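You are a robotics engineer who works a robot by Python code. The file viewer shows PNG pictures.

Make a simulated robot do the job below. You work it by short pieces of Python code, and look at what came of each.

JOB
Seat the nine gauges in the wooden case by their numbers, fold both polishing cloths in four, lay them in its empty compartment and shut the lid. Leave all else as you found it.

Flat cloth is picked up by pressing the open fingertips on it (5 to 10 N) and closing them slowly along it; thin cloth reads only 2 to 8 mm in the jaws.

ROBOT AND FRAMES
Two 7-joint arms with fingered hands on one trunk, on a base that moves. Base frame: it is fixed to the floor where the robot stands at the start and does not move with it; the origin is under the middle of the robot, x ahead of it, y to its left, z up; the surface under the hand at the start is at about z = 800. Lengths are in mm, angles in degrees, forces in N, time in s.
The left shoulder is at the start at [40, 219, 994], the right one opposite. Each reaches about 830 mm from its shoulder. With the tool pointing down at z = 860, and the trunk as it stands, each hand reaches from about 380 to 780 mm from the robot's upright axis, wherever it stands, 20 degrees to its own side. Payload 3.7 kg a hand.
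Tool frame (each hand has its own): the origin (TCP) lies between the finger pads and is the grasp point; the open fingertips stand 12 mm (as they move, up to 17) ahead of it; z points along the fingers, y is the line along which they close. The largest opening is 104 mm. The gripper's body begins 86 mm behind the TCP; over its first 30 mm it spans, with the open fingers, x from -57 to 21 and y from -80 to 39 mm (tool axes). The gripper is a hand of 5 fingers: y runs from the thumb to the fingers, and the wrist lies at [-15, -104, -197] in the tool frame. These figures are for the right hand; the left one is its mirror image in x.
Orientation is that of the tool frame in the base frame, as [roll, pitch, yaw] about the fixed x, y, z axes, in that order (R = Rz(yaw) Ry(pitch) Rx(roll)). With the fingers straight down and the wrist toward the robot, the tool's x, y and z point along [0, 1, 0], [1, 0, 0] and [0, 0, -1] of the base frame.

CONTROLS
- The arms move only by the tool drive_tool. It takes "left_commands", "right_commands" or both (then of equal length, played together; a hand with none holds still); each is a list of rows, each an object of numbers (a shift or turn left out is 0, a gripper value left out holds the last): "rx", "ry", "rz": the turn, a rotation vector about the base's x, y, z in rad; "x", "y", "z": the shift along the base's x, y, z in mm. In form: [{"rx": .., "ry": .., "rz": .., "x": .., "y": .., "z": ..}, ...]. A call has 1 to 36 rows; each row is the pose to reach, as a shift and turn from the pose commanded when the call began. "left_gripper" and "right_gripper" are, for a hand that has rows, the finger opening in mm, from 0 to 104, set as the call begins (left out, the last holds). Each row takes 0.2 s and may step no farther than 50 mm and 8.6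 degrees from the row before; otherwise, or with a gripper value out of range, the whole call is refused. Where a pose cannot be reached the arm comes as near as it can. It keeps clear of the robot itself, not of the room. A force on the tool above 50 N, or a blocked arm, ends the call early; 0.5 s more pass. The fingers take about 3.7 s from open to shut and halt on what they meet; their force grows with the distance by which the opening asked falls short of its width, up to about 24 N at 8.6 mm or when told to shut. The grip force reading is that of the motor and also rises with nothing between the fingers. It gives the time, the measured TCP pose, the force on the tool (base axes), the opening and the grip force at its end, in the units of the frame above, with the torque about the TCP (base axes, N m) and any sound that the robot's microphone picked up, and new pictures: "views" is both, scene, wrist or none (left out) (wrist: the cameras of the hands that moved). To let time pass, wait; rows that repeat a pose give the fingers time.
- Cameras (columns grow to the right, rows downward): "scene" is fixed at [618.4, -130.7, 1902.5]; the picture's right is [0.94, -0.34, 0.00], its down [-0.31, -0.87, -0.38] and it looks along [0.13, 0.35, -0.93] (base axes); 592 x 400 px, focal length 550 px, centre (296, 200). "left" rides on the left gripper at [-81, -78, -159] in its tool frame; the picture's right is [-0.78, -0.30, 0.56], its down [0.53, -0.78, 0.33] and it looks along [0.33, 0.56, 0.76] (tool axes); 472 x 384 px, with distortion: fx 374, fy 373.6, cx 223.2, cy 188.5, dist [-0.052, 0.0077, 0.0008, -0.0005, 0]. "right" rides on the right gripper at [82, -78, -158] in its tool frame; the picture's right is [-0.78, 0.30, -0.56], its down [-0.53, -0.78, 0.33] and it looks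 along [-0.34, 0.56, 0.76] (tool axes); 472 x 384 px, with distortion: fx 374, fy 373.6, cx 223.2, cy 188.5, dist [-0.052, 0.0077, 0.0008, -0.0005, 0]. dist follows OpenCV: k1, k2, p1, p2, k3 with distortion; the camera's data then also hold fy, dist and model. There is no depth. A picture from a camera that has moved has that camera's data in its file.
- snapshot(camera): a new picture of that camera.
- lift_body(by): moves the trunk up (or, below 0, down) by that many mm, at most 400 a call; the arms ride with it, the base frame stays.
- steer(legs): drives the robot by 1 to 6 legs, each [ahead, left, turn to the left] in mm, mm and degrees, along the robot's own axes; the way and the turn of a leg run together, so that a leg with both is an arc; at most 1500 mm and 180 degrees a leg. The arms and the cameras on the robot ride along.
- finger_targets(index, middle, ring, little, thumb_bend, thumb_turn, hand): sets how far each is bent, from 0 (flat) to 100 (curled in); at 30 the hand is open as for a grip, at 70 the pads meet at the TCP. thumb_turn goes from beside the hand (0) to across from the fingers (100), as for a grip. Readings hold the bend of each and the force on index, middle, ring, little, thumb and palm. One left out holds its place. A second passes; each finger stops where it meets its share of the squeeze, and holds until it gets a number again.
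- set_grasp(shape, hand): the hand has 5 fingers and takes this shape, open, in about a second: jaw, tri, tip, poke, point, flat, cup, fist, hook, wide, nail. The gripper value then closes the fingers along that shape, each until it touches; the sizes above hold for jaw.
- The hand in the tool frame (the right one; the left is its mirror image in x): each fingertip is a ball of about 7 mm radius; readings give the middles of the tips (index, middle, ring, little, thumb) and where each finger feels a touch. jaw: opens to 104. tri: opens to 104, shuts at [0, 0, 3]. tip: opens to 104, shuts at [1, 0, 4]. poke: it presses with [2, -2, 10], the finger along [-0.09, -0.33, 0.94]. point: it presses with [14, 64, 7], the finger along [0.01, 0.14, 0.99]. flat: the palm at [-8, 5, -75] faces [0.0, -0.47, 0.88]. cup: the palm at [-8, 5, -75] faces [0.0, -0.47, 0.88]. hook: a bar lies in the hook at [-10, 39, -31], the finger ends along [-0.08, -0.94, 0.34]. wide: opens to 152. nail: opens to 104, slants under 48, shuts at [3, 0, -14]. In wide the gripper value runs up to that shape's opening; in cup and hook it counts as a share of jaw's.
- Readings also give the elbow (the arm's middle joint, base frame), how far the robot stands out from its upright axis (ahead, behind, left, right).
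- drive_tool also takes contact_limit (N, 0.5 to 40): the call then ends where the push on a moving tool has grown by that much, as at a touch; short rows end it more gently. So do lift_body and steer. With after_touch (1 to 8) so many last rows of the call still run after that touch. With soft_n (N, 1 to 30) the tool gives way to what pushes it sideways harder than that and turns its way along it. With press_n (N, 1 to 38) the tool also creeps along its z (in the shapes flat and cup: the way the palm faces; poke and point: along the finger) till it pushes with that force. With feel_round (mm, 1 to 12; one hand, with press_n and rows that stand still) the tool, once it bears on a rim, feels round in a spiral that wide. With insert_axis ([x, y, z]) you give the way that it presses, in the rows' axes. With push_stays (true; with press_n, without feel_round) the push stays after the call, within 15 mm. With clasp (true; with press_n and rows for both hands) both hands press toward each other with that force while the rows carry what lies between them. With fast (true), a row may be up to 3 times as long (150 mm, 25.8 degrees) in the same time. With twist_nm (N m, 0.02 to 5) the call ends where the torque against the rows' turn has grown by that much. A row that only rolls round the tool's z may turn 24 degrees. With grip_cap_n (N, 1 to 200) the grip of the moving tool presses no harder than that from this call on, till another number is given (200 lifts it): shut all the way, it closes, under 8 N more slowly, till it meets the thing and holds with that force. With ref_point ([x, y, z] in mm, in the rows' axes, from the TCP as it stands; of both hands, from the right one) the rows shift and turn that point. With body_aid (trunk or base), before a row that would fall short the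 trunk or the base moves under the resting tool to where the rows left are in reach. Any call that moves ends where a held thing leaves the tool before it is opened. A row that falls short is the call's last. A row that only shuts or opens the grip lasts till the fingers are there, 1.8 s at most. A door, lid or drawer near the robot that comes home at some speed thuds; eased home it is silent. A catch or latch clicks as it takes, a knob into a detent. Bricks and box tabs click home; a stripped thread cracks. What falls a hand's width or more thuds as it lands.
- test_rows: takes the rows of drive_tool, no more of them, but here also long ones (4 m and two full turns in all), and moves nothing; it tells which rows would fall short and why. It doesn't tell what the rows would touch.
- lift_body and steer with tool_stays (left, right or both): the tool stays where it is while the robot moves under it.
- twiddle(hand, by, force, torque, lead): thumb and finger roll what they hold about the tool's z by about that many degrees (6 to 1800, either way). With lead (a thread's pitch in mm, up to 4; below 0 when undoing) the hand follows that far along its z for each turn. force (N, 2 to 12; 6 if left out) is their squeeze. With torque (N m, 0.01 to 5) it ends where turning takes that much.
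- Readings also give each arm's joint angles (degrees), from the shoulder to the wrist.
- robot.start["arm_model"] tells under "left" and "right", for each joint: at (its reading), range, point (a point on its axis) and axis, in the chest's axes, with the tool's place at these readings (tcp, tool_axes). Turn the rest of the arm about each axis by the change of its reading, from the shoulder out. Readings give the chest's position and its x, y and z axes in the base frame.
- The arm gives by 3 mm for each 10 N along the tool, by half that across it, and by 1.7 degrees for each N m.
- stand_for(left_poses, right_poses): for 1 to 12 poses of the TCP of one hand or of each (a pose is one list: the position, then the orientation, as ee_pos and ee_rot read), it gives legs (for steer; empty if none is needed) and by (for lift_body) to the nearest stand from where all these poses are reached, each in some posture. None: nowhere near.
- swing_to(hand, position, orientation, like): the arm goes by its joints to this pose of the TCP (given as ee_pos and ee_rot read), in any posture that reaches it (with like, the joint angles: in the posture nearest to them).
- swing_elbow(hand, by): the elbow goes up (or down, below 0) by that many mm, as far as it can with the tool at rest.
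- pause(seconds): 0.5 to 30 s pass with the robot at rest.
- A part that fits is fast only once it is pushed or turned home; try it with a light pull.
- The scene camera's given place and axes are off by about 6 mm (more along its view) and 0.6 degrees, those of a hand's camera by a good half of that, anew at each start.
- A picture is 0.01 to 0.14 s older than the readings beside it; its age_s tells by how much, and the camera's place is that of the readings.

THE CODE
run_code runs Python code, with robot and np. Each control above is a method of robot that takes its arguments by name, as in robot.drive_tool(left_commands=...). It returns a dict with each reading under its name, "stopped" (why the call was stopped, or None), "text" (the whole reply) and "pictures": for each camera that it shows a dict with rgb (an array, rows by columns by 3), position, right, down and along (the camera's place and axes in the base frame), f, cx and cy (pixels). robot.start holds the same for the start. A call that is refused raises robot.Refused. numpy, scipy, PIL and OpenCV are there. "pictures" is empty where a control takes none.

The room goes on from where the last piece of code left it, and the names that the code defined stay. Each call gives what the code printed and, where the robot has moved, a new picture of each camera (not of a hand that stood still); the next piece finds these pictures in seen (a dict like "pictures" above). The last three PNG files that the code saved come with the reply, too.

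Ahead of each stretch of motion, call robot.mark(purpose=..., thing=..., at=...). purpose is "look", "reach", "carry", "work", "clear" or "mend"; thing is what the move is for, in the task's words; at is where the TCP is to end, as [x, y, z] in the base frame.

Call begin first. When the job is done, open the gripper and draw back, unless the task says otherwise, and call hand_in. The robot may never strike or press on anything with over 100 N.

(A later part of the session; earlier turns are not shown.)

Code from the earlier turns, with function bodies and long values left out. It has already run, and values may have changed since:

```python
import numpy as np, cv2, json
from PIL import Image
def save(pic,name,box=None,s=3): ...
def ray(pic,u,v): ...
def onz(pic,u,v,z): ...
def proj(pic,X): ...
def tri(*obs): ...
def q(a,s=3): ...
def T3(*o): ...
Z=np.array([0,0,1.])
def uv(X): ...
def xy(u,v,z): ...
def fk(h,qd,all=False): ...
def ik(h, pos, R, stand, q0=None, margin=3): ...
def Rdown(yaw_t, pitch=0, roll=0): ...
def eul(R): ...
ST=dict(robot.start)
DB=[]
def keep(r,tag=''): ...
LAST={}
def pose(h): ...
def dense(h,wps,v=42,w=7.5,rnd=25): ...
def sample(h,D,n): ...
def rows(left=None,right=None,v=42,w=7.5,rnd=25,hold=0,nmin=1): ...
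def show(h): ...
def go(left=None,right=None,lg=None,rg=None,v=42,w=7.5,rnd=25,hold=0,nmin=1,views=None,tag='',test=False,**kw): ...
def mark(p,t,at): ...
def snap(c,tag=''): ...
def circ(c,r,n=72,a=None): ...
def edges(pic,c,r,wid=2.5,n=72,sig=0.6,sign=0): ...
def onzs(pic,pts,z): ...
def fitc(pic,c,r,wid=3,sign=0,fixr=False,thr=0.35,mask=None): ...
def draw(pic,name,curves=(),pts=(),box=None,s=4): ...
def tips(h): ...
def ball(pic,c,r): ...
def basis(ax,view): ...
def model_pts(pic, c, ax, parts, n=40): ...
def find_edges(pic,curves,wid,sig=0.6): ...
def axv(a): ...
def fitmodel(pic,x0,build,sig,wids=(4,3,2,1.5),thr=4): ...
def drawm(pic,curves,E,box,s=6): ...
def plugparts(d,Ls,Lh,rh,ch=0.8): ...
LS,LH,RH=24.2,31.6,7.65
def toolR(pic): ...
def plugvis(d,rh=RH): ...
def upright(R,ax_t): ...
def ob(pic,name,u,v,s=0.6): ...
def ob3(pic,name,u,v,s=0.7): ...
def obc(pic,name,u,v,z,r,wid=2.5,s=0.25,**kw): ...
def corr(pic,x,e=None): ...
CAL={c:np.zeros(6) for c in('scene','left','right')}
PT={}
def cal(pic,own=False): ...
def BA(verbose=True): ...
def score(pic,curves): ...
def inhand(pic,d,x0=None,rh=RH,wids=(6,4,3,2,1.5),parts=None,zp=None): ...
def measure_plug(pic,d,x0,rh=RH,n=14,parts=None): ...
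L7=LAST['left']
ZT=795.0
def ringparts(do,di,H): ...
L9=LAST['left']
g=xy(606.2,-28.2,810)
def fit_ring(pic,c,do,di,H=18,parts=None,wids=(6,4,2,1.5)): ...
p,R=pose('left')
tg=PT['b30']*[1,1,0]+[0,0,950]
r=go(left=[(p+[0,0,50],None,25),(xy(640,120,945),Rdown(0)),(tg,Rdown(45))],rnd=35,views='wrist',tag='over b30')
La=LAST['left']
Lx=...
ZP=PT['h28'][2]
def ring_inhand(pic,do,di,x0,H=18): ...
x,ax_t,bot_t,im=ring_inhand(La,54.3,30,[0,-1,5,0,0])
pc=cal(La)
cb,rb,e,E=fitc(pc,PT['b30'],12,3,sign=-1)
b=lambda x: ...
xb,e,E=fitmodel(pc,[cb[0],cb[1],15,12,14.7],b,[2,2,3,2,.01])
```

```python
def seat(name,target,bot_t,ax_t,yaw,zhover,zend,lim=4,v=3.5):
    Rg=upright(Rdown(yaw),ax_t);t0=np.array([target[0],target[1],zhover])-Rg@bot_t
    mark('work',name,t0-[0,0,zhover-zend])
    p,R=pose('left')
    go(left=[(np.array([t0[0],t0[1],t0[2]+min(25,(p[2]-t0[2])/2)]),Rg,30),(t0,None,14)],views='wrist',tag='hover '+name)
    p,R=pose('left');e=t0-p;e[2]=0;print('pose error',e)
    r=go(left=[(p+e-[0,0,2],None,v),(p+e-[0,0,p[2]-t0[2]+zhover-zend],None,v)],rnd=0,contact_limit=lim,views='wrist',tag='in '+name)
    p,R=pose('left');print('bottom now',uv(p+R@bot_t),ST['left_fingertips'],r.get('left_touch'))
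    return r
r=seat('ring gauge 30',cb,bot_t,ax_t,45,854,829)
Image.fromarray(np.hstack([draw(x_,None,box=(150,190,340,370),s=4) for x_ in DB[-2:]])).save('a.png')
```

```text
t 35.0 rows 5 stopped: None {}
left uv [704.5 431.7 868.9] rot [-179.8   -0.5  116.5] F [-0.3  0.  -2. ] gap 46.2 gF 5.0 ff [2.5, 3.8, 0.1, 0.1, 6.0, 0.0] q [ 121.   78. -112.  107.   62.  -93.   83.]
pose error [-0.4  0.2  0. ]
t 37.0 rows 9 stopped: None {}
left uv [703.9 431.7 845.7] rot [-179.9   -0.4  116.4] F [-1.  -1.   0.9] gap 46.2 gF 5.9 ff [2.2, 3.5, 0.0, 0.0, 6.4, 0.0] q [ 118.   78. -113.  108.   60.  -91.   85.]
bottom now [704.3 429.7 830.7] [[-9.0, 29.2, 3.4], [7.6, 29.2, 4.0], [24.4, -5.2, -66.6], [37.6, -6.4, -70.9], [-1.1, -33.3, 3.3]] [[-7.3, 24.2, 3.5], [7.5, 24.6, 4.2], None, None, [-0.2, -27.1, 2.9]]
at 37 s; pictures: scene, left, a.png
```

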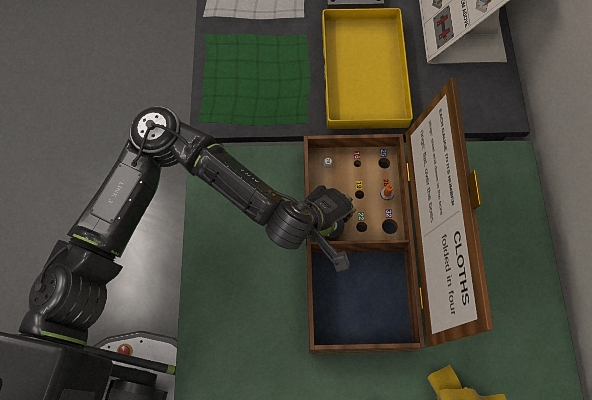

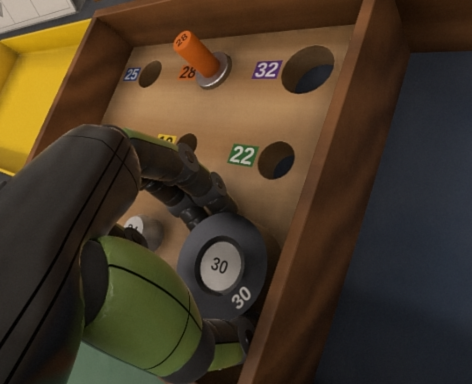

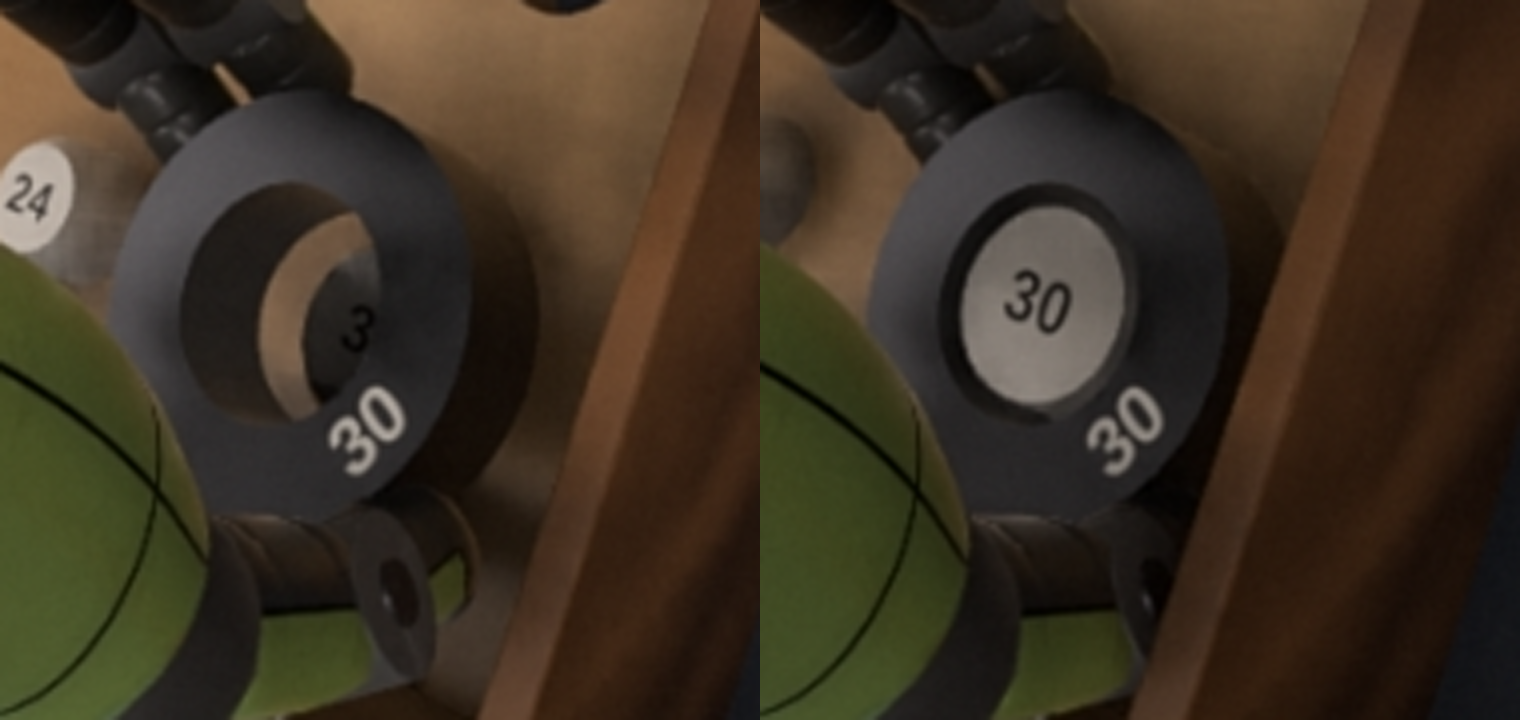

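```python
def release(name,gap,up=75,back=(0,0)):
    p,R=pose('left');mark('clear',name,p+[0,0,up])
    go(left=[(p,None)],lg=gap)
    go(left=[(p+xy(back[0]*.15,back[1]*.15,30),None,20),(p+xy(back[0],back[1],up),None)],views='wrist',tag='after '+name)
    return LAST['left']
La=release('ring gauge 30',55,up=70,back=(0,-10));save(La,'b.png',s=2)
g=xy(769,65,810)
mark('reach','ring gauge 24',g)
r=go(left=[(xy(740,200,935),Rdown(10)),(g+[0,0,75],Rdown(-12)),(g+[0,0,45],None,22)],lg=64,rnd=35,views='wrist',tag='over r24');Lx=LAST['left']
C,im=fit_ring(Lx,xy(769,65,ZT),47,24,wids=(9,6,4,2,1.5));Image.fromarray(im).save('a.png')
```

```text
t 38.2 rows 1 stopped: None {}
left uv [703.4 431.8 844.9] rot [-179.8   -0.5  116.5] F [0.4 1.  2. ] gap 55.4 gF 0.1 ff [0.4, 1.1, 0.0, 0.1, 2.0, 0.1] q [ 118.   78. -113.  108.   60.  -91.   85.]
t 39.6 rows 4 stopped: None {}
left uv [704.5 421.8 915.6] rot [-179.8   -0.5  116.5] F [-0.7 -0.1 -0.2] gap 55.8 gF 0.0 ff [0.1, 0.1, 0.0, 0.0, 0.1, 0.0] q [ 126.   74. -110.  105.   66.  -98.   81.]
t 42.9 rows 11 stopped: None {}
left uv [769.4  65.3 854.8] rot [179.8   0.   59.7] F [-0.5 -0.3 -0.2] gap 64.0 gF 0.0 ff [0.0, 0.0, 0.0, 0.0, 0.1, 0.0] q [ 108.   34. -105.   91.   72.  -66.   64.]
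ring [773.4  66.4 795. ] in tool [ 1.9  3.5 59.8] 0.9
at 43 s; pictures: scene, left, b.png, a.png
```

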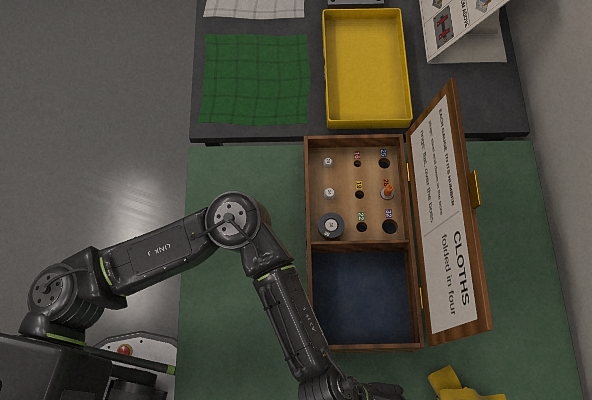

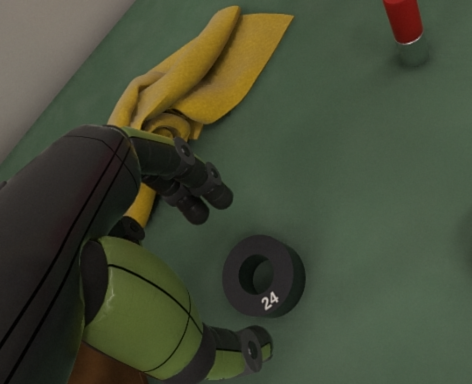

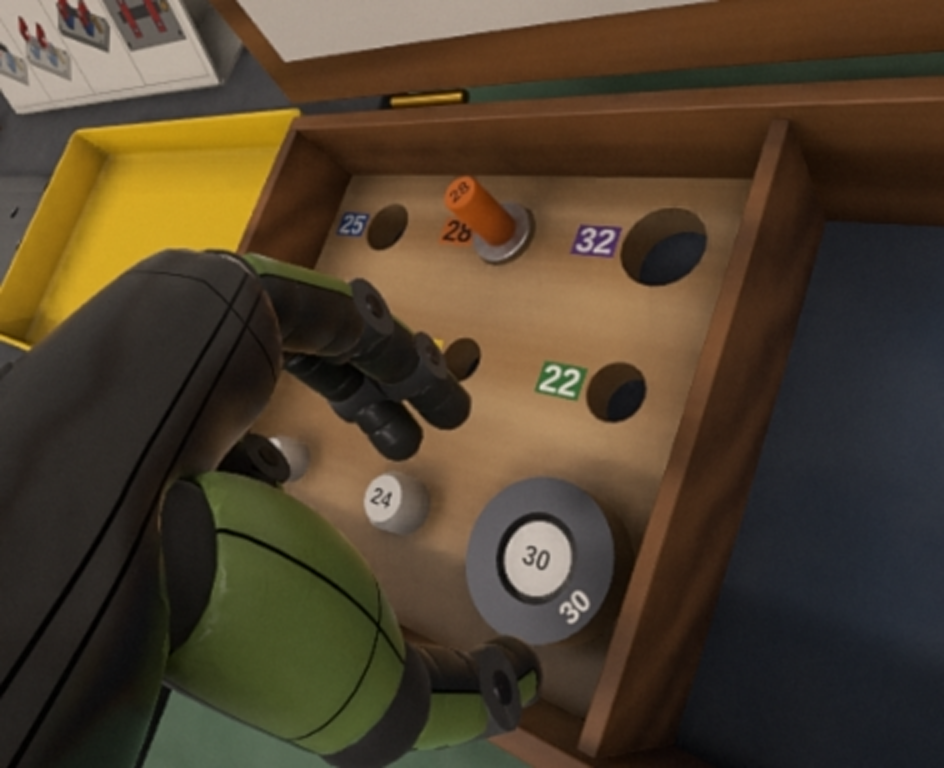

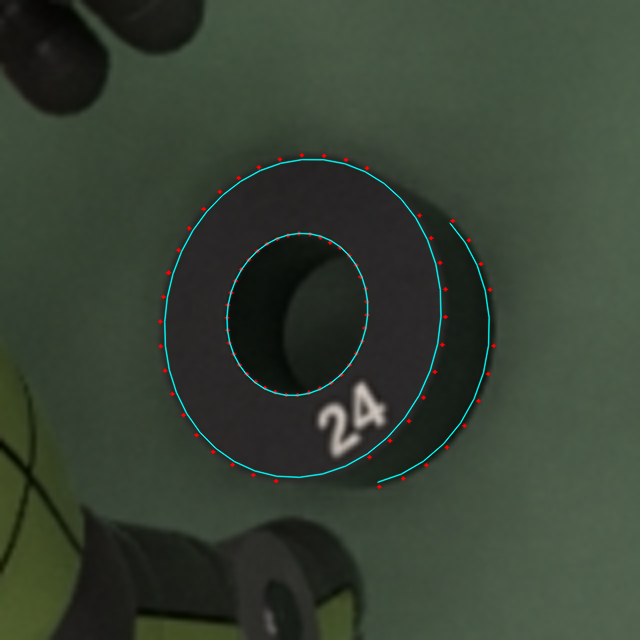

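```python
BIAS=np.array([-1.3,-0.8,0])
def pick(C,z,yaw,gap,v=22,cap=18):
    Rg=Rdown(yaw) if np.isscalar(yaw) else yaw
    g=np.array([C[0],C[1],z])-Rg@BIAS;p,R=pose('left')
    go(left=[(np.array([g[0],g[1],(p[2]+z)/2]),Rg,v),(g,None,v*.7)],views='wrist',tag='pre')
    p,R=pose('left')
    r=go(left=[(p,None)],lg=gap,hold=1,grip_cap_n=cap,views='wrist',tag='grip');print(ST['left_fingertips'],r.get('left_touch'))
    assert ST['left_finger forces'][4]>4
    return pose('left')[0]
C,im=fit_ring(Lx,C,48.3,24)
p=pick(C,810,-12,35)
tg=PT['b24']*[1,1,0]+[0,0,945]
mark('carry','ring gauge 24',PT['b24'])
r=go(left=[(p+[0,0,50],None,25),(xy(750,130,940),Rdown(5)),(tg,Rdown(45))],rnd=35,views='wrist',tag='over b24');La=LAST['left']
x,ax_t,bot_t,im=ring_inhand(La,48.3,24,[-1.5,-1,5,0,0])
pc=cal(La);cb,rb,e,E=fitc(pc,PT['b24']*[1,1,0]+[0,0,848.2],9.3,3,sign=-1);print('boss top',uv(cb),rb,e)
Image.fromarray(np.hstack([im,draw(pc,None,[proj(pc,circ(cb,rb))],box=(230,200,390,350),s=5)])).save('a.png')
```

```text
ring [773.4  66.4 795. ] in tool [ 1.9  3.5 59.8] 0.1
t 44.0 rows 4 stopped: None {}
left uv [774.   67.3 809.3] rot [-180.    -0.1   59.7] F [-0.2  0.1  0.3] gap 64.0 gF 0.0 ff [0.0, 0.1, 0.0, 0.0, 0.1, 0.0] q [ 104.   34. -108.   91.   67.  -62.   67.]
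t 45.5 rows 2 stopped: None {}
left uv [774.1  67.2 809.6] rot [-180.     0.    59.7] F [-0.3 -0.1  0.4] gap 38.3 gF 11.7 ff [7.1, 6.9, 0.1, 0.0, 14.3, 0.1] q [ 104.   34. -108.   91.   67.  -62.   67.]
[[-9.0, 26.0, 4.9], [8.6, 26.2, 4.1], [24.9, -7.3, -62.4], [36.1, -8.0, -69.1], [-0.1, -28.2, 2.8]] [[-6.9, 21.8, 3.9], [6.8, 22.3, 4.4], None, None, [-0.8, -23.9, 2.5]]
t 49.8 rows 15 stopped: None {}
left uv [704.3 501.5 944.2] rot [-179.7   -0.3  116.5] F [-0.4  0.1 -2.1] gap 38.3 gF 11.5 ff [5.5, 5.3, 0.0, 0.0, 10.8, 0.0] q [ 131.   80. -109.   96.   63.  -98.   65.]
ring grip [-1.17, -1.65, 4.45, -0.0, 0.0] 20.5 0.1 lean [ 0.7 -0.1] bottom [703.8 499.5 929.8]
boss top [704.4 501.8 848.2] 9.240690781531015 0.07078020621990078
at 50 s; pictures: scene, left, a.png
```

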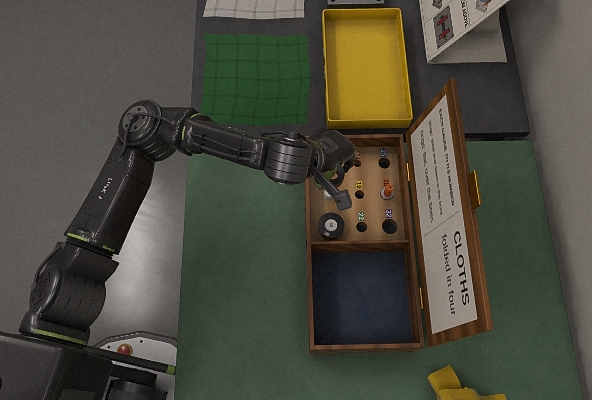

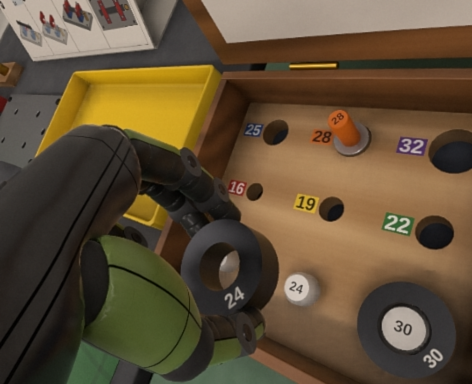

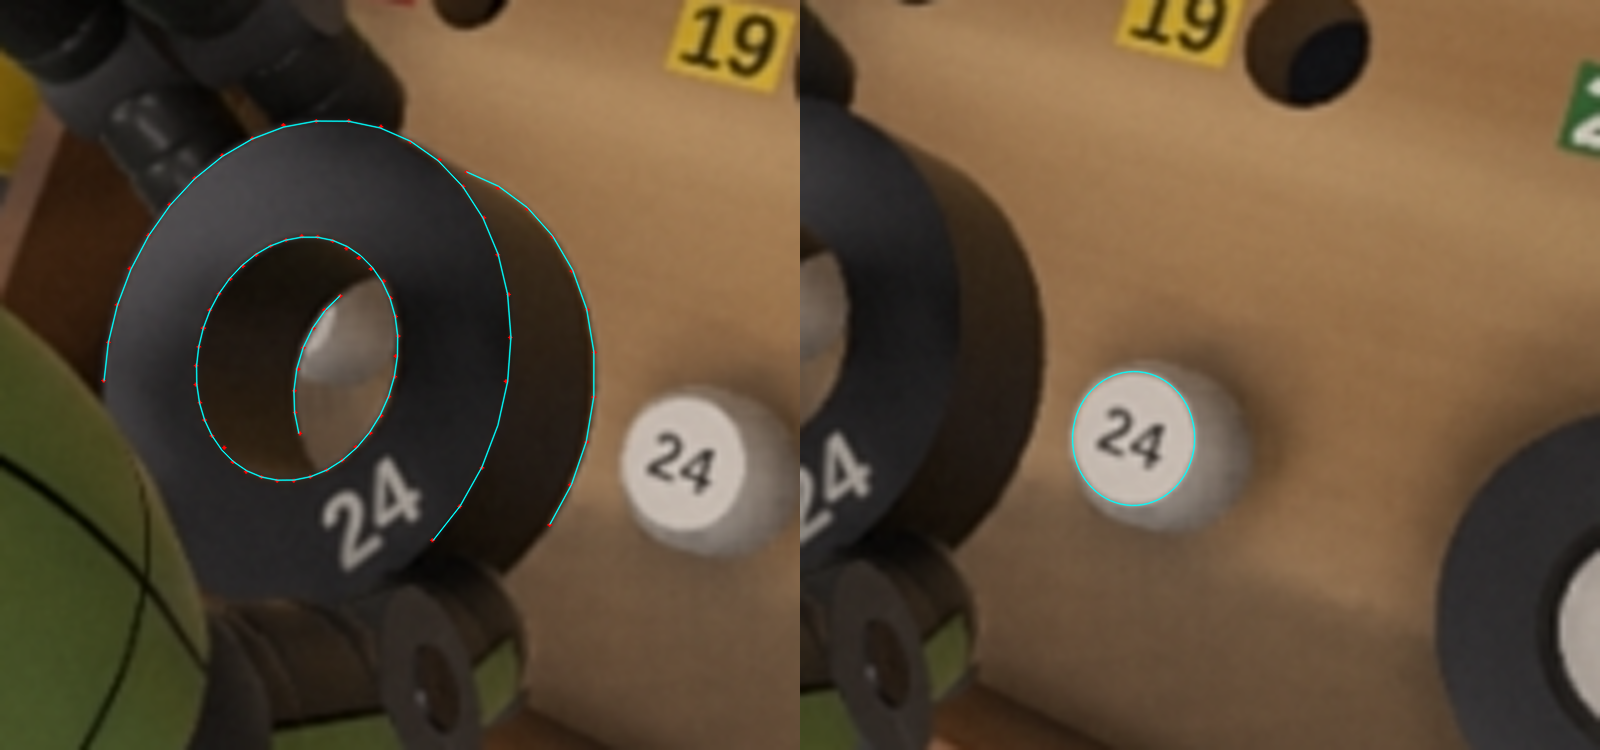

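```python
r=seat('ring gauge 24',cb,bot_t,ax_t,45,854,829.5)
Image.fromarray(np.hstack([draw(x_,None,box=(150,190,340,370),s=4) for x_ in DB[-2:]])).save('a.png')
```

```text
t 51.8 rows 5 stopped: None {}
left uv [704.6 504.  869.4] rot [179.8   0.4 116.5] F [-0.4 -0.1 -1.8] gap 38.9 gF 11.2 ff [5.1, 5.2, 0.1, 0.0, 10.3, 0.0] q [ 122.   85. -111.  101.   59.  -88.   71.]
pose error [ 0.1 -0.2  0. ]
t 53.9 rows 9 stopped: None {}
left uv [704.5 503.9 845.4] rot [179.7   0.4 116.5] F [-0.4  0.8  0.3] gap 39.6 gF 12.1 ff [6.3, 7.0, 0.1, 0.1, 12.4, 0.1] q [ 120.   86. -112.  102.   58.  -85.   73.]
bottom now [704.3 501.9 831. ] [[-7.7, 25.0, 4.2], [8.6, 26.2, 4.1], [25.6, -4.3, -65.5], [37.0, -6.1, -70.1], [0.5, -30.3, 3.6]] [[-7.5, 20.7, 4.1], [7.0, 22.3, 4.1], None, None, [0.5, -24.3, 2.8]]
at 54 s; pictures: scene, left, a.png
```

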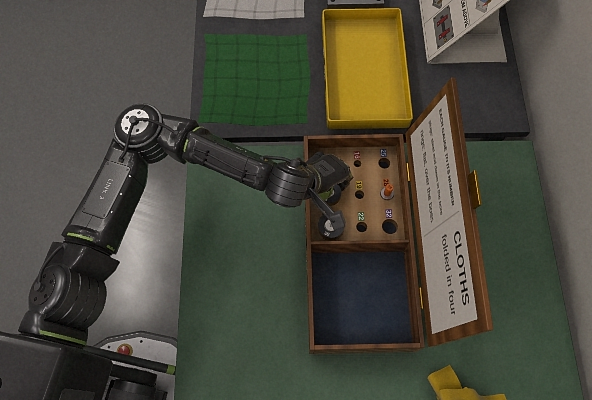

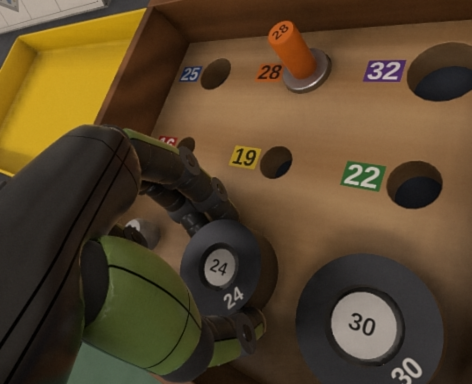

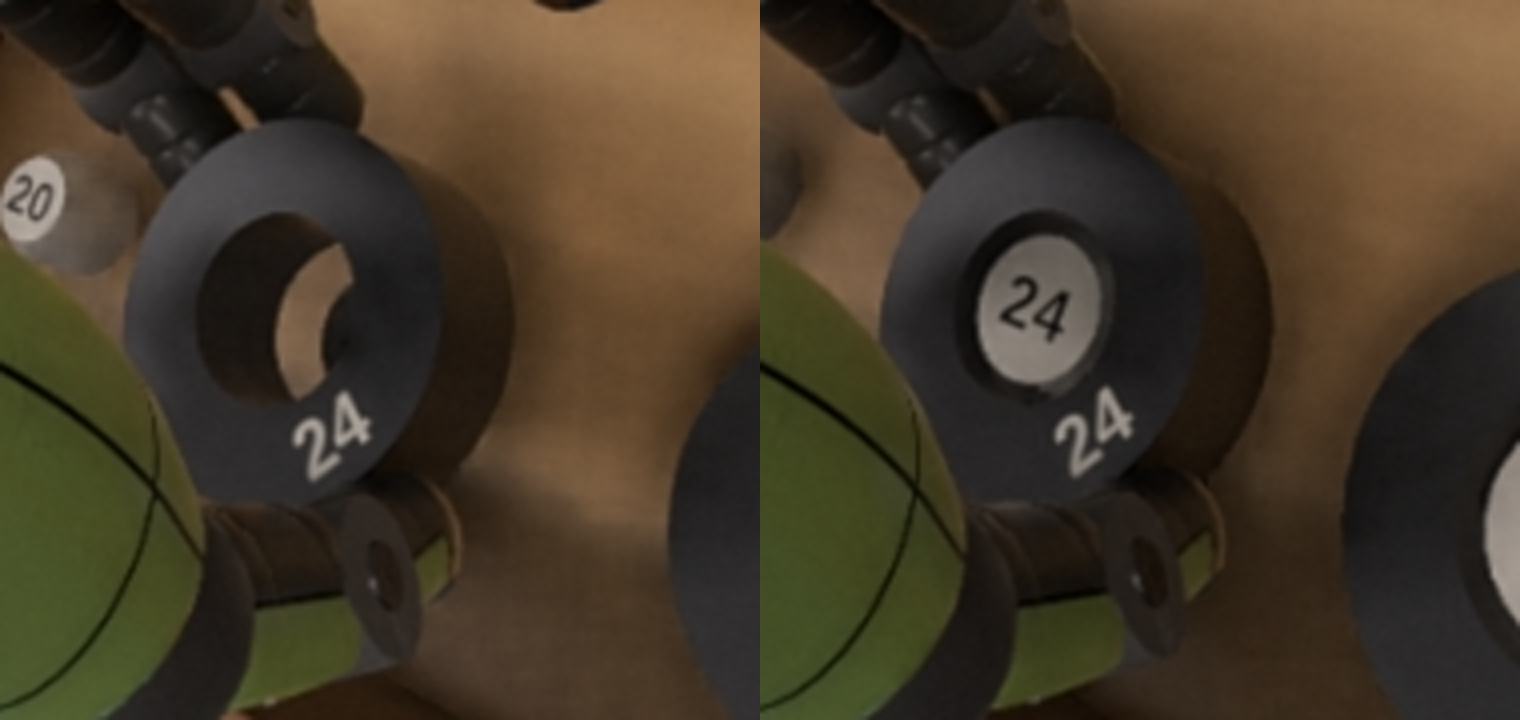

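```python
La=release('ring gauge 24',52,up=70,back=(0,-10));save(La,'b.png',s=2)
g=xy(696.4,-46.9,810)
mark('reach','ring gauge 20',g)
r=go(left=[(xy(700,200,935),Rdown(5)),(g+[0,0,80],Rdown(-22)),(g+[0,0,45],None,22)],lg=58,rnd=35,views='wrist',tag='over r20');Lx=LAST['left']
C,im0=fit_ring(Lx,xy(696.4,-46.9,ZT),42.3,20,wids=(6,4,2,1.5))
assert np.linalg.norm(C[:2]-g[:2])<4
p=pick(C,810,-22,29)
tg=PT['b20']*[1,1,0]+[0,0,945]
mark('carry','ring gauge 20',PT['b20'])
r=go(left=[(p+[0,0,50],None,25),(xy(700,110,940),Rdown(0)),(tg,Rdown(36))],rnd=35,views='wrist',tag='over b20');La=LAST['left']
x,ax_t,bot_t,im=ring_inhand(La,42.3,20,[-1.5,-1,5,0,0])
pc=cal(La);cb,rb,e,E=fitc(pc,PT['b20']*[1,1,0]+[0,0,848.2],7.3,3,sign=-1);print('boss top',uv(cb),rb,e)
Image.fromarray(np.hstack([im,draw(pc,None,[proj(pc,circ(cb,rb))],box=(230,200,390,350),s=5)])).save('a.png')
```

```text
t 55.2 rows 1 stopped: None {}
left uv [704.4 503.4 844.6] rot [179.8   0.4 116.5] F [0.5 0.4 2.1] gap 52.8 gF 0.0 ff [0.1, 0.8, 0.0, 0.0, 1.2, 0.0] q [ 120.   86. -112.  102.   58.  -85.   74.]
t 56.6 rows 4 stopped: None {}
left uv [704.5 494.8 915.2] rot [179.8   0.4 116.5] F [-0.2  0.1  0. ] gap 52.1 gF 0.0 ff [0.0, 0.0, 0.0, 0.1, 0.0, 0.0] q [ 130.   82. -112.  100.   62.  -94.   69.]
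t 60.9 rows 16 stopped: None {}
left uv [696.2 -47.2 854.7] rot [180.    0.3  49.6] F [-0.1 -0.1  0. ] gap 57.1 gF 0.0 ff [0.0, 0.0, 0.0, 0.0, 0.0, 0.0] q [ 108.   21. -104.   94.   72.  -66.   71.]
ring [696.  -46.2 795. ] in tool [ 1.2 -0.6 59.7] 0.1
t 62.1 rows 4 stopped: None {}
left uv [697.8 -45.2 809.9] rot [-179.8   -0.3   49.4] F [-0.1 -0.1  0.1] gap 57.1 gF 0.0 ff [0.0, 0.1, 0.0, 0.0, 0.0, 0.0] q [ 105.   21. -107.   95.   67.  -63.   74.]
t 63.4 rows 2 stopped: None {}
left uv [697.7 -45.4 809.4] rot [-179.7   -0.3   49.4] F [-0.2 -0.1  0. ] gap 35.3 gF 17.6 ff [8.1, 8.4, 0.1, 0.1, 16.0, 0.0] q [ 105.   21. -107.   95.   67.  -63.   74.]
[[-8.6, 24.1, 4.2], [9.3, 24.3, 3.3], [24.6, -7.0, -61.9], [35.7, -6.1, -66.9], [-0.3, -25.2, 2.5]] [[-7.3, 19.2, 4.2], [7.2, 20.4, 3.2], None, None, [1.7, -20.3, 3.2]]
t 68.5 rows 19 stopped: None {}
left uv [704.9 573.5 944.9] rot [179.5   0.1 107.2] F [-0.3  0.  -1.8] gap 34.3 gF 15.2 ff [6.3, 6.8, 0.1, 0.1, 12.8, 0.0] q [ 129.   87. -103.   87.   64.  -89.   43.]
ring grip [-2.29, -0.28, 3.96, 0.03, 0.0] 17.4 0.11 lean [-1.3  1.1] bottom [706.3 571.3 930.9]
boss top [704.3 573.8 848.2] 7.228785154798233 0.07239606674916388
at 68 s; pictures: scene, left, b.png, a.png
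```

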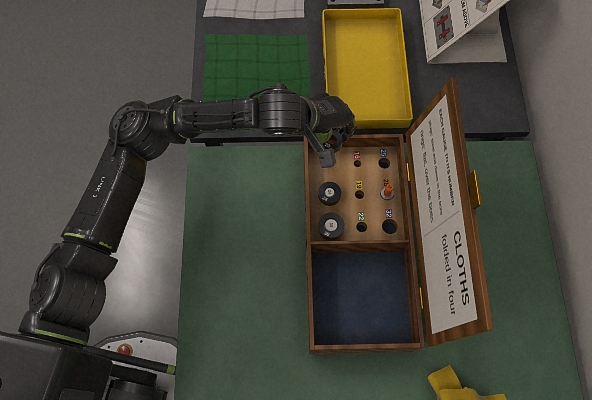

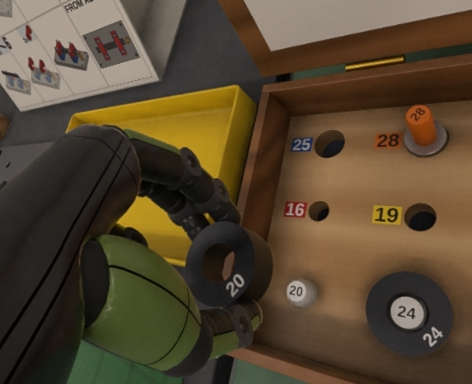

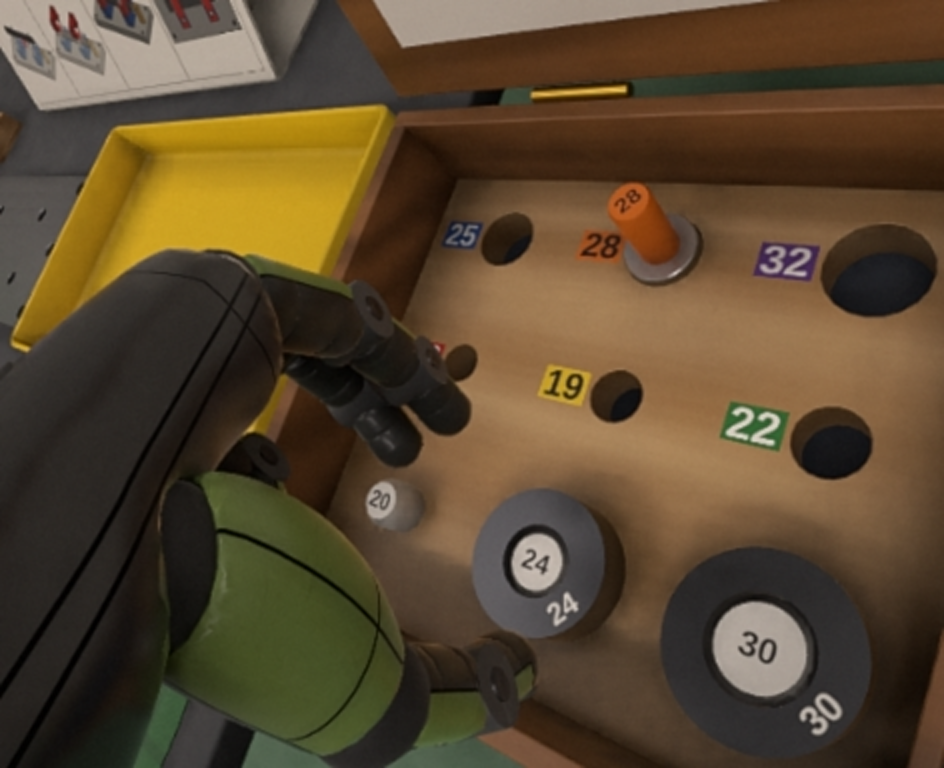

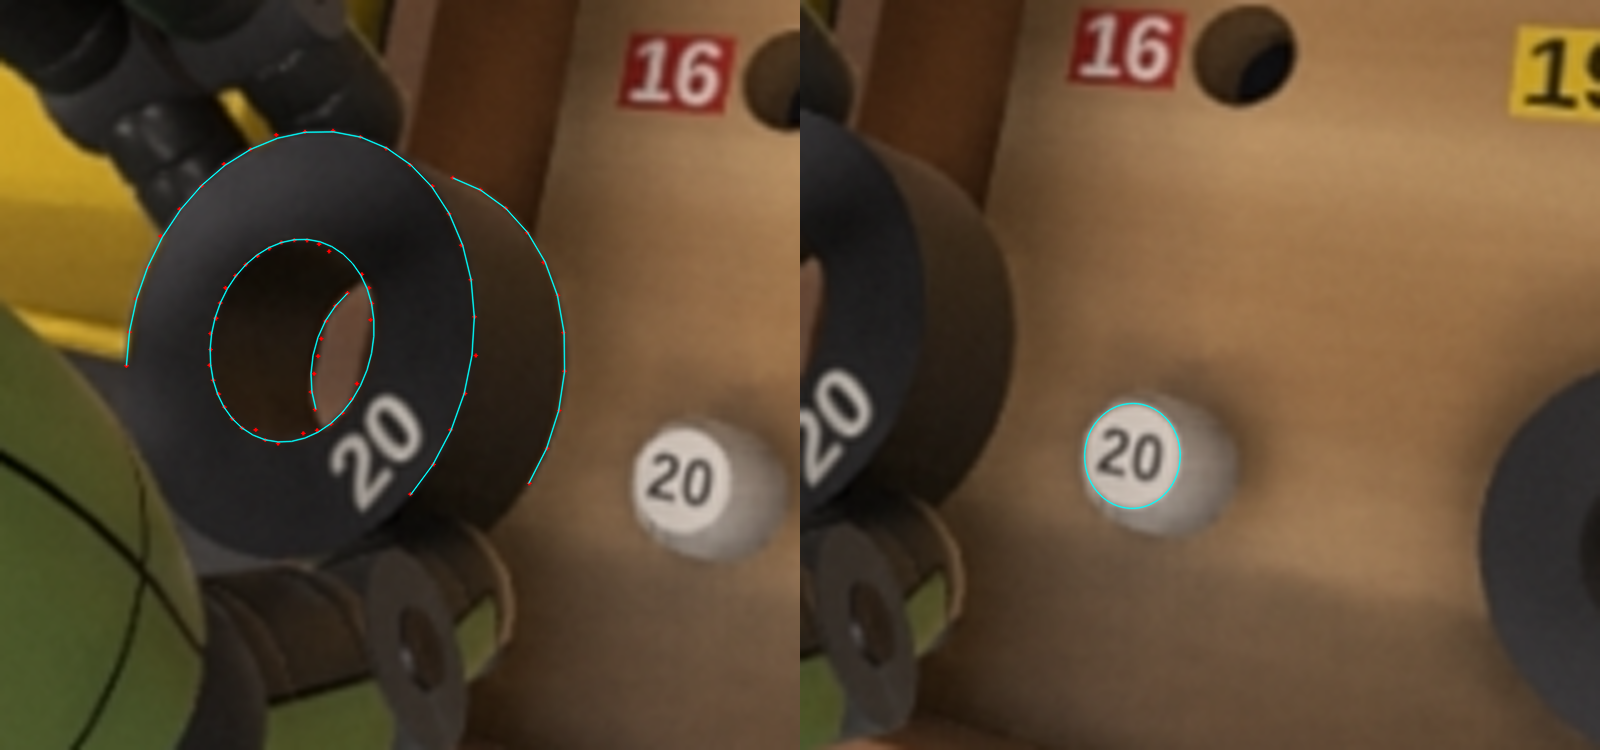

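```python
r=seat('ring gauge 20',cb,bot_t,ax_t,36,854,829.5)
Image.fromarray(np.hstack([draw(x_,None,box=(150,190,340,370),s=4) for x_ in DB[-2:]])).save('a.png')
print({n:uv(PT[n]) for n in('t25','t32','t22','t16')})
```

```text
t 69.9 rows 5 stopped: None {}
left uv [702.4 575.1 868. ] rot [179.9  -1.3 107.6] F [-0.2 -0.4 -1.2] gap 34.3 gF 15.5 ff [6.4, 6.8, 0.0, 0.0, 12.9, 0.0] q [ 121.   91. -107.   92.   61.  -80.   49.]
pose error [0.9 0.3 0. ]
t 72.1 rows 9 stopped: stopped in row 8 (left hand): the force on the tool changed by as much as was asked; the commanded pose now lies on the row's line, as far along as the tool got {}
left uv [703.1 575.2 850.6] rot [179.8  -1.5 107.4] F [-1.  -1.1 -1.8] gap 34.6 gF 15.1 ff [6.4, 13.4, 0.0, 0.0, 13.1, 0.1] q [ 119.   92. -108.   93.   60.  -78.   50.]
bottom now [704.2 573.3 836.6] [[-8.0, 23.9, 4.2], [9.4, 24.0, 3.3], [24.8, -5.1, -65.6], [36.4, -5.7, -69.4], [-0.5, -26.3, 2.9]] [[-7.5, 20.1, 4.0], [7.4, 19.5, 2.5], None, None, [0.1, -20.8, 2.3]]
{'t25': array([ 639. , -138.9,  850.3]), 't32': array([ 699.5, -159.2,  850.4]), 't22': array([ 601. , -212.9,  850.4]), 't16': array([821.3, -95.9, 850.2])}
at 72 s; pictures: scene, left, a.png
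```

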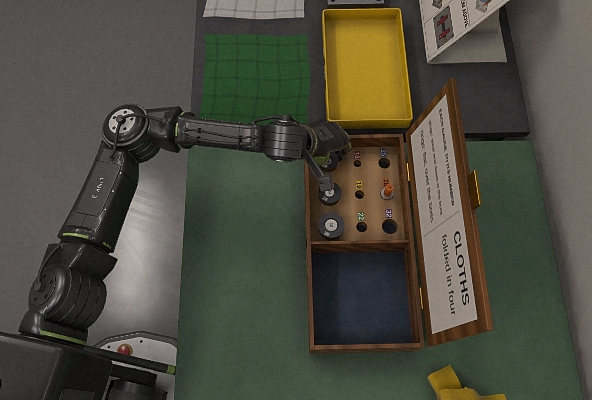

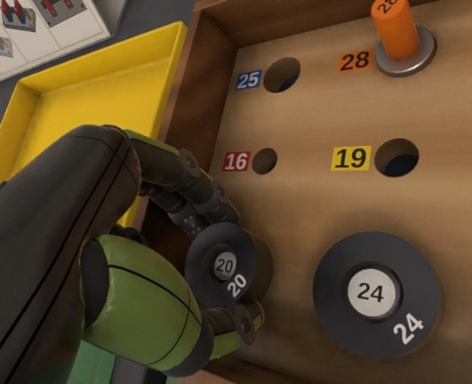

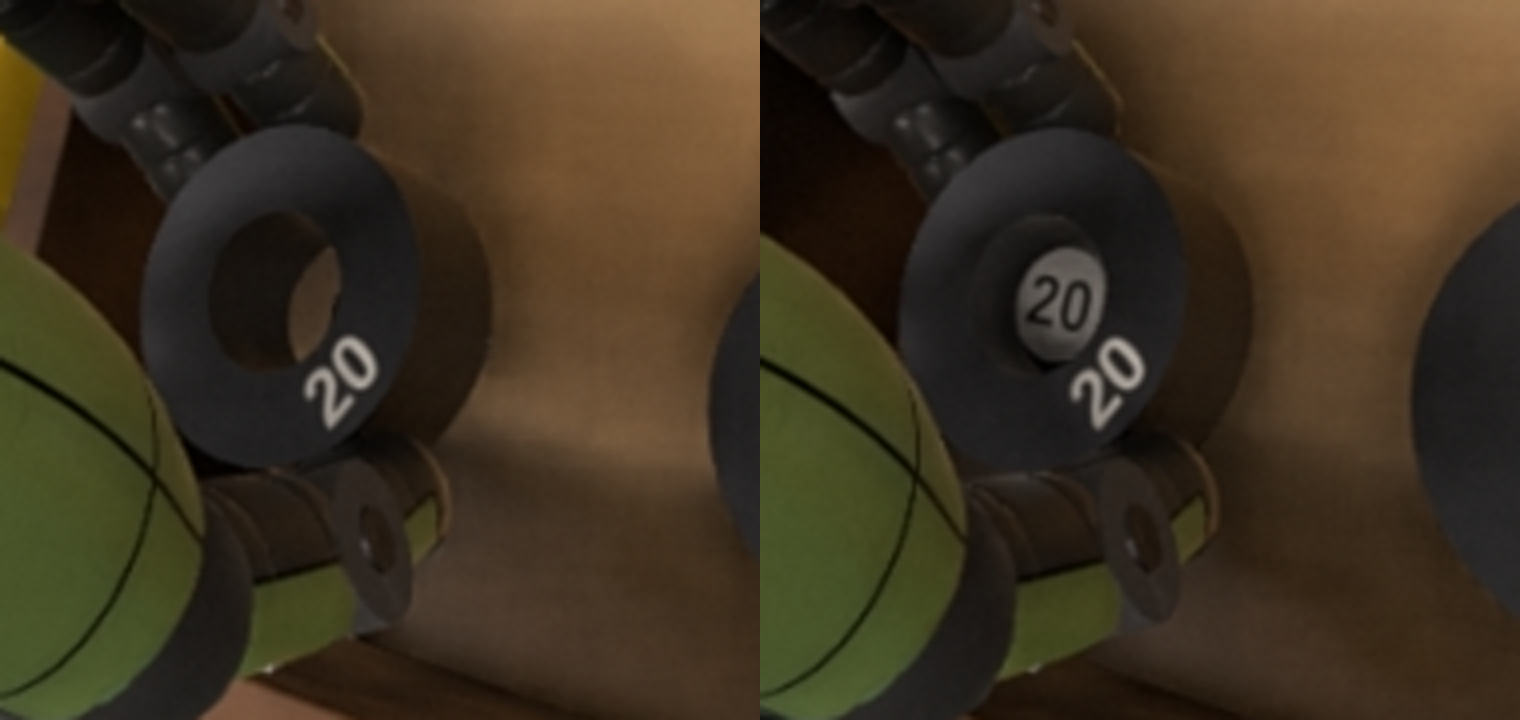

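```python
p,R=pose('left');mark('clear','ring gauge 20',p+[0,0,70])
go(left=[(p+xy(0,-2,0),None)],lg=42,hold=2)
go(left=[(p+xy(0,-3,30),None,20),(p+xy(0,-15,70),None)],views='wrist',tag='after r20');save(LAST['left'],'b.png',s=2)
g=PT['t25']*[1,1,0]+[0,0,846]
mark('reach','plug gauge 25',g)
pr,Rr_=pose('right')
wr=[(xy(500,-410,1130),Rdown(-25))]
wl=[(xy(690,200,935),Rdown(0)),(g+[0,0,70],Rdown(-32)),(g+[0,0,38],None,22)]
go(left=wl,right=wr,test=True)
r=go(left=wl,right=wr,lg=34,rnd=35,views='wrist',tag='over p25');Lx=LAST['left']
def fit_plug(pic,c,d,rh=RH,wids=(6,4,2,1.5)):
    pc=cal(pic);pp=[('c',LS+LH-.8,rh,95,265),('l',LS+2,LS+LH-2,rh,1),('l',LS+2,LS+LH-2,rh,-1),('c',LS,rh,-80,80),('c',LS-0.3,d/2,-110,110)]
    b=lambda x:model_pts(pc,np.array([x[0],x[1],ZT]),Z,pp);best=None;rs=np.random.RandomState(0)
    for i in range(8):
        x_,e,E=fitmodel(pc,np.array(c[:2])+(rs.randn(2)*2.5 if i else 0),b,[4,4],wids=wids);sc=score(pc,b(x_))
        if best is None or sc>best[0]:best=(sc,x_,e,E)
    sc,x_,e,E=best;C=np.array([x_[0],x_[1],ZT])
    u0=proj(pc,C+[0,0,30])[0].astype(int);print('plug',uv(C),'in tool',toolR(pic).T@(C-pic['ee'][0]),round(e,2),round(sc,1))
    return C,drawm(pc,b(x_),E,(u0[0]-60,u0[1]-60,u0[0]+60,u0[1]+60),s=5)
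C,im=fit_plug(Lx,g,25);Image.fromarray(im).save('a.png')
```

```text
t 73.2 rows 3 stopped: None {}
left uv [703.9 573.7 851.5] rot [179.9  -1.2 107.6] F [-0.6 -0.2  0. ] gap 41.6 gF 0.0 ff [0.1, 0.2, 0.1, 0.0, 0.0, 0.0] q [ 119.   92. -108.   93.   60.  -78.   50.]
t 74.6 rows 4 stopped: None {}
left uv [703.1 560.4 920.2] rot [179.9  -1.2 107.6] F [-0.3  0.3 -0.2] gap 41.6 gF 0.1 ff [0.0, 0.1, 0.0, 0.1, 0.1, 0.0] q [ 122.   88. -100.   91.   62.  -88.   47.]
every row is in reach
left fingertips at the last pose, as now bent (base frame): [[572.0, -360.0, 880.0], [585.0, -350.0, 880.0], [576.0, -313.0, 940.0], [584.0, -305.0, 946.0], [543.0, -312.0, 881.0]]
right fingertips at the last pose, as now bent (base frame): [[389.0, -584.0, 1128.0], [378.0, -597.0, 1127.0], [366.0, -609.0, 1131.0], [354.0, -619.0, 1150.0], [300.0, -508.0, 1129.0]]
t 79.4 rows 19 stopped: None {}
left uv [ 638.9 -138.4  884.2] rot [-179.7   -0.5   39.5] F [-0.3 -0.3  0.1] gap 35.0 gF 0.1 ff [0.0, 0.1, 0.0, 0.0, 0.1, 0.0] q [108.   8. -96.  88.  75. -70.  66.]
right uv [ 498.9 -411.4 1130.8] rot [-180.    -0.2   46.7] F [-0.1  0.1  0.2] gap 103.6 gF 0.0 ff [0.1, 0.0, 0.1, 0.1, 0.1, 0.0] q [ 138.   61.  -89.   87.  -91.  104. -145.]
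plug [ 639.4 -137.2  795. ] in tool [ 0.5  0.2 89.2] 0.21 22.2
at 79 s; pictures: scene, right, left, b.png, a.png
```

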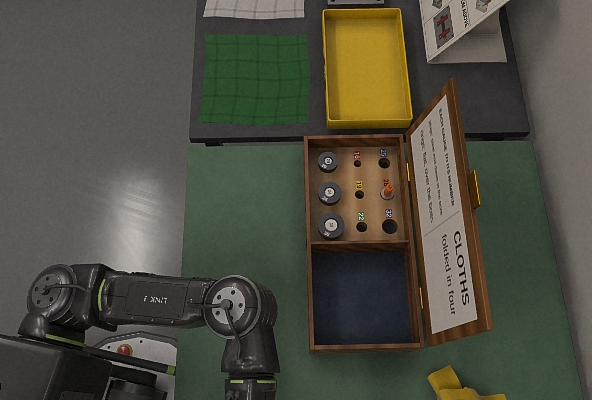

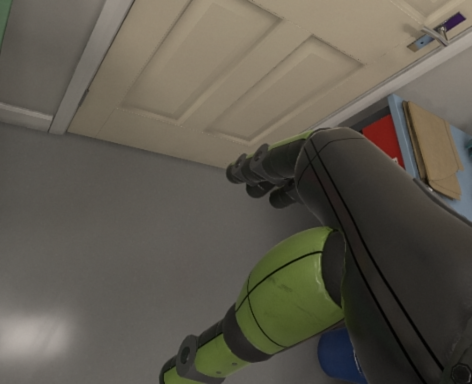

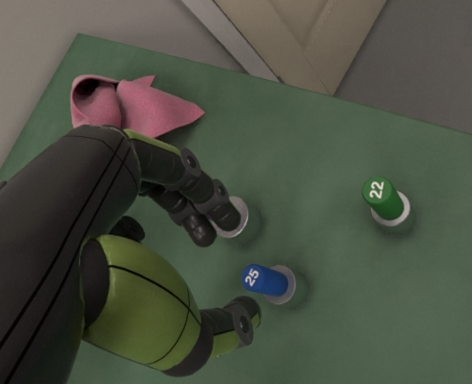

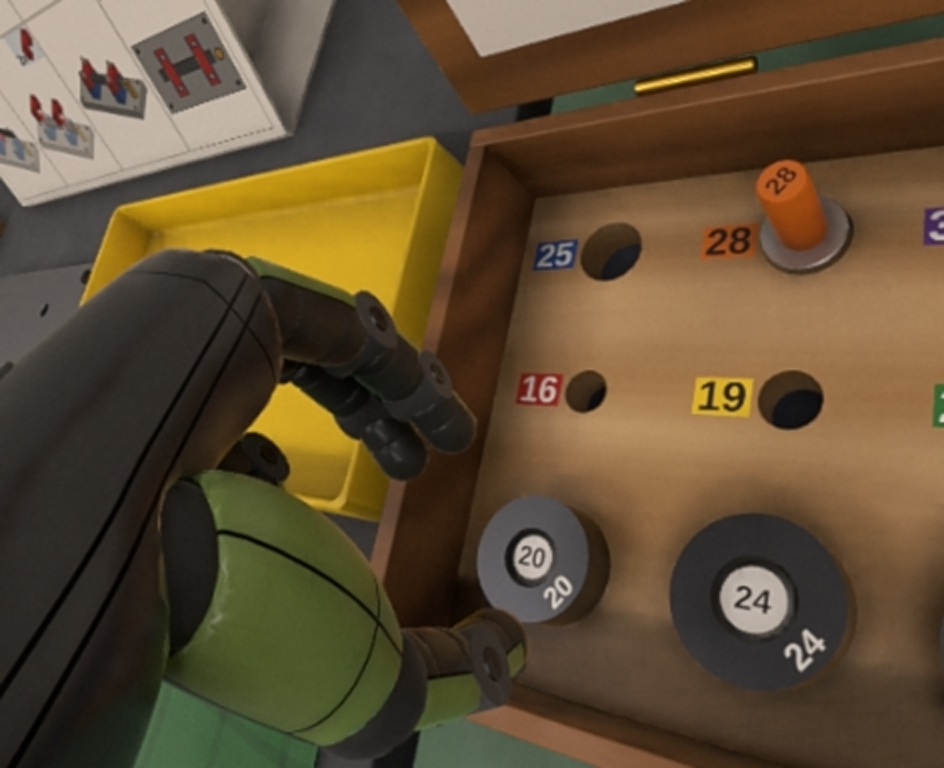

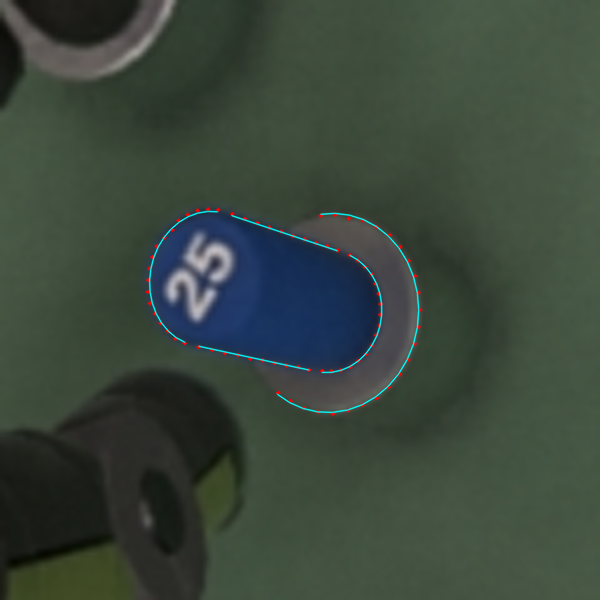

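```python
BIAS=np.array([-1.0,0.3,0])
Rg=Rdown(-32);g=np.array([C[0],C[1],846.5])-Rg@BIAS
go(left=[(g,Rg,16)],lg=26,views='wrist',tag='pre25');Lb=LAST['left']
C,im=fit_plug(Lb,C,25);print(ST['left_fingertips'])
p,R=pose('left');e=(R.T@(C-p)-BIAS)*[1,1,0];print('err',e)
r=go(left=[(p+(R@e if abs(e[0])>0.8 else 0),None)],lg=3,hold=5,grip_cap_n=14,views='wrist',tag='grip25');print(ST['left_fingertips'],r.get('left_touch'))
x,ax_t,bot_t,im2=measure_plug(LAST['left'],25,[-1,0,6,0,0])
Image.fromarray(np.hstack([im,im2])).save('a.png')
```

```text
t 80.6 rows 4 stopped: None {}
left uv [ 638.8 -136.2  846.8] rot [180.    0.3  39.5] F [-0.1  0.2  0. ] gap 24.4 gF 0.0 ff [0.0, 0.1, 0.0, 0.0, 0.1, 0.0] q [105.   9. -99.  91.  70. -67.  70.]
plug [ 639.1 -137.1  795. ] in tool [-0.3  0.6 51.8] 0.3 16.8
[[-9.2, 18.7, 4.1], [9.9, 20.3, 4.3], [25.5, -7.0, -55.7], [35.6, -8.1, -62.7], [-0.1, -17.7, 3.0]]
err [0.7 0.3 0. ]
t 82.8 rows 6 stopped: None {}
left uv [ 638.8 -136.4  846.4] rot [180.    0.3  39.5] F [-0.4  0.2  0. ] gap 8.9 gF 10.3 ff [3.4, 6.1, 0.0, 0.0, 8.6, 0.0] q [105.   9. -99.  91.  70. -67.  70.]
[[-9.2, 10.2, 3.3], [9.2, 11.0, 3.3], [25.2, -5.7, -66.0], [37.7, -5.9, -70.8], [0.3, -11.3, 2.7]] [[-5.1, 7.0, 3.6], [6.1, 7.9, 4.1], None, None, [0.2, -6.2, 2.3]]
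grip [-0.1, 3.37, 6.0, 0.01, 0.05] score 12.3 res 0.24 lean (u,v) deg [ 3.  -0.7] bottom [ 639.1 -137.7  794.7]
at 83 s; pictures: scene, left, a.png
```

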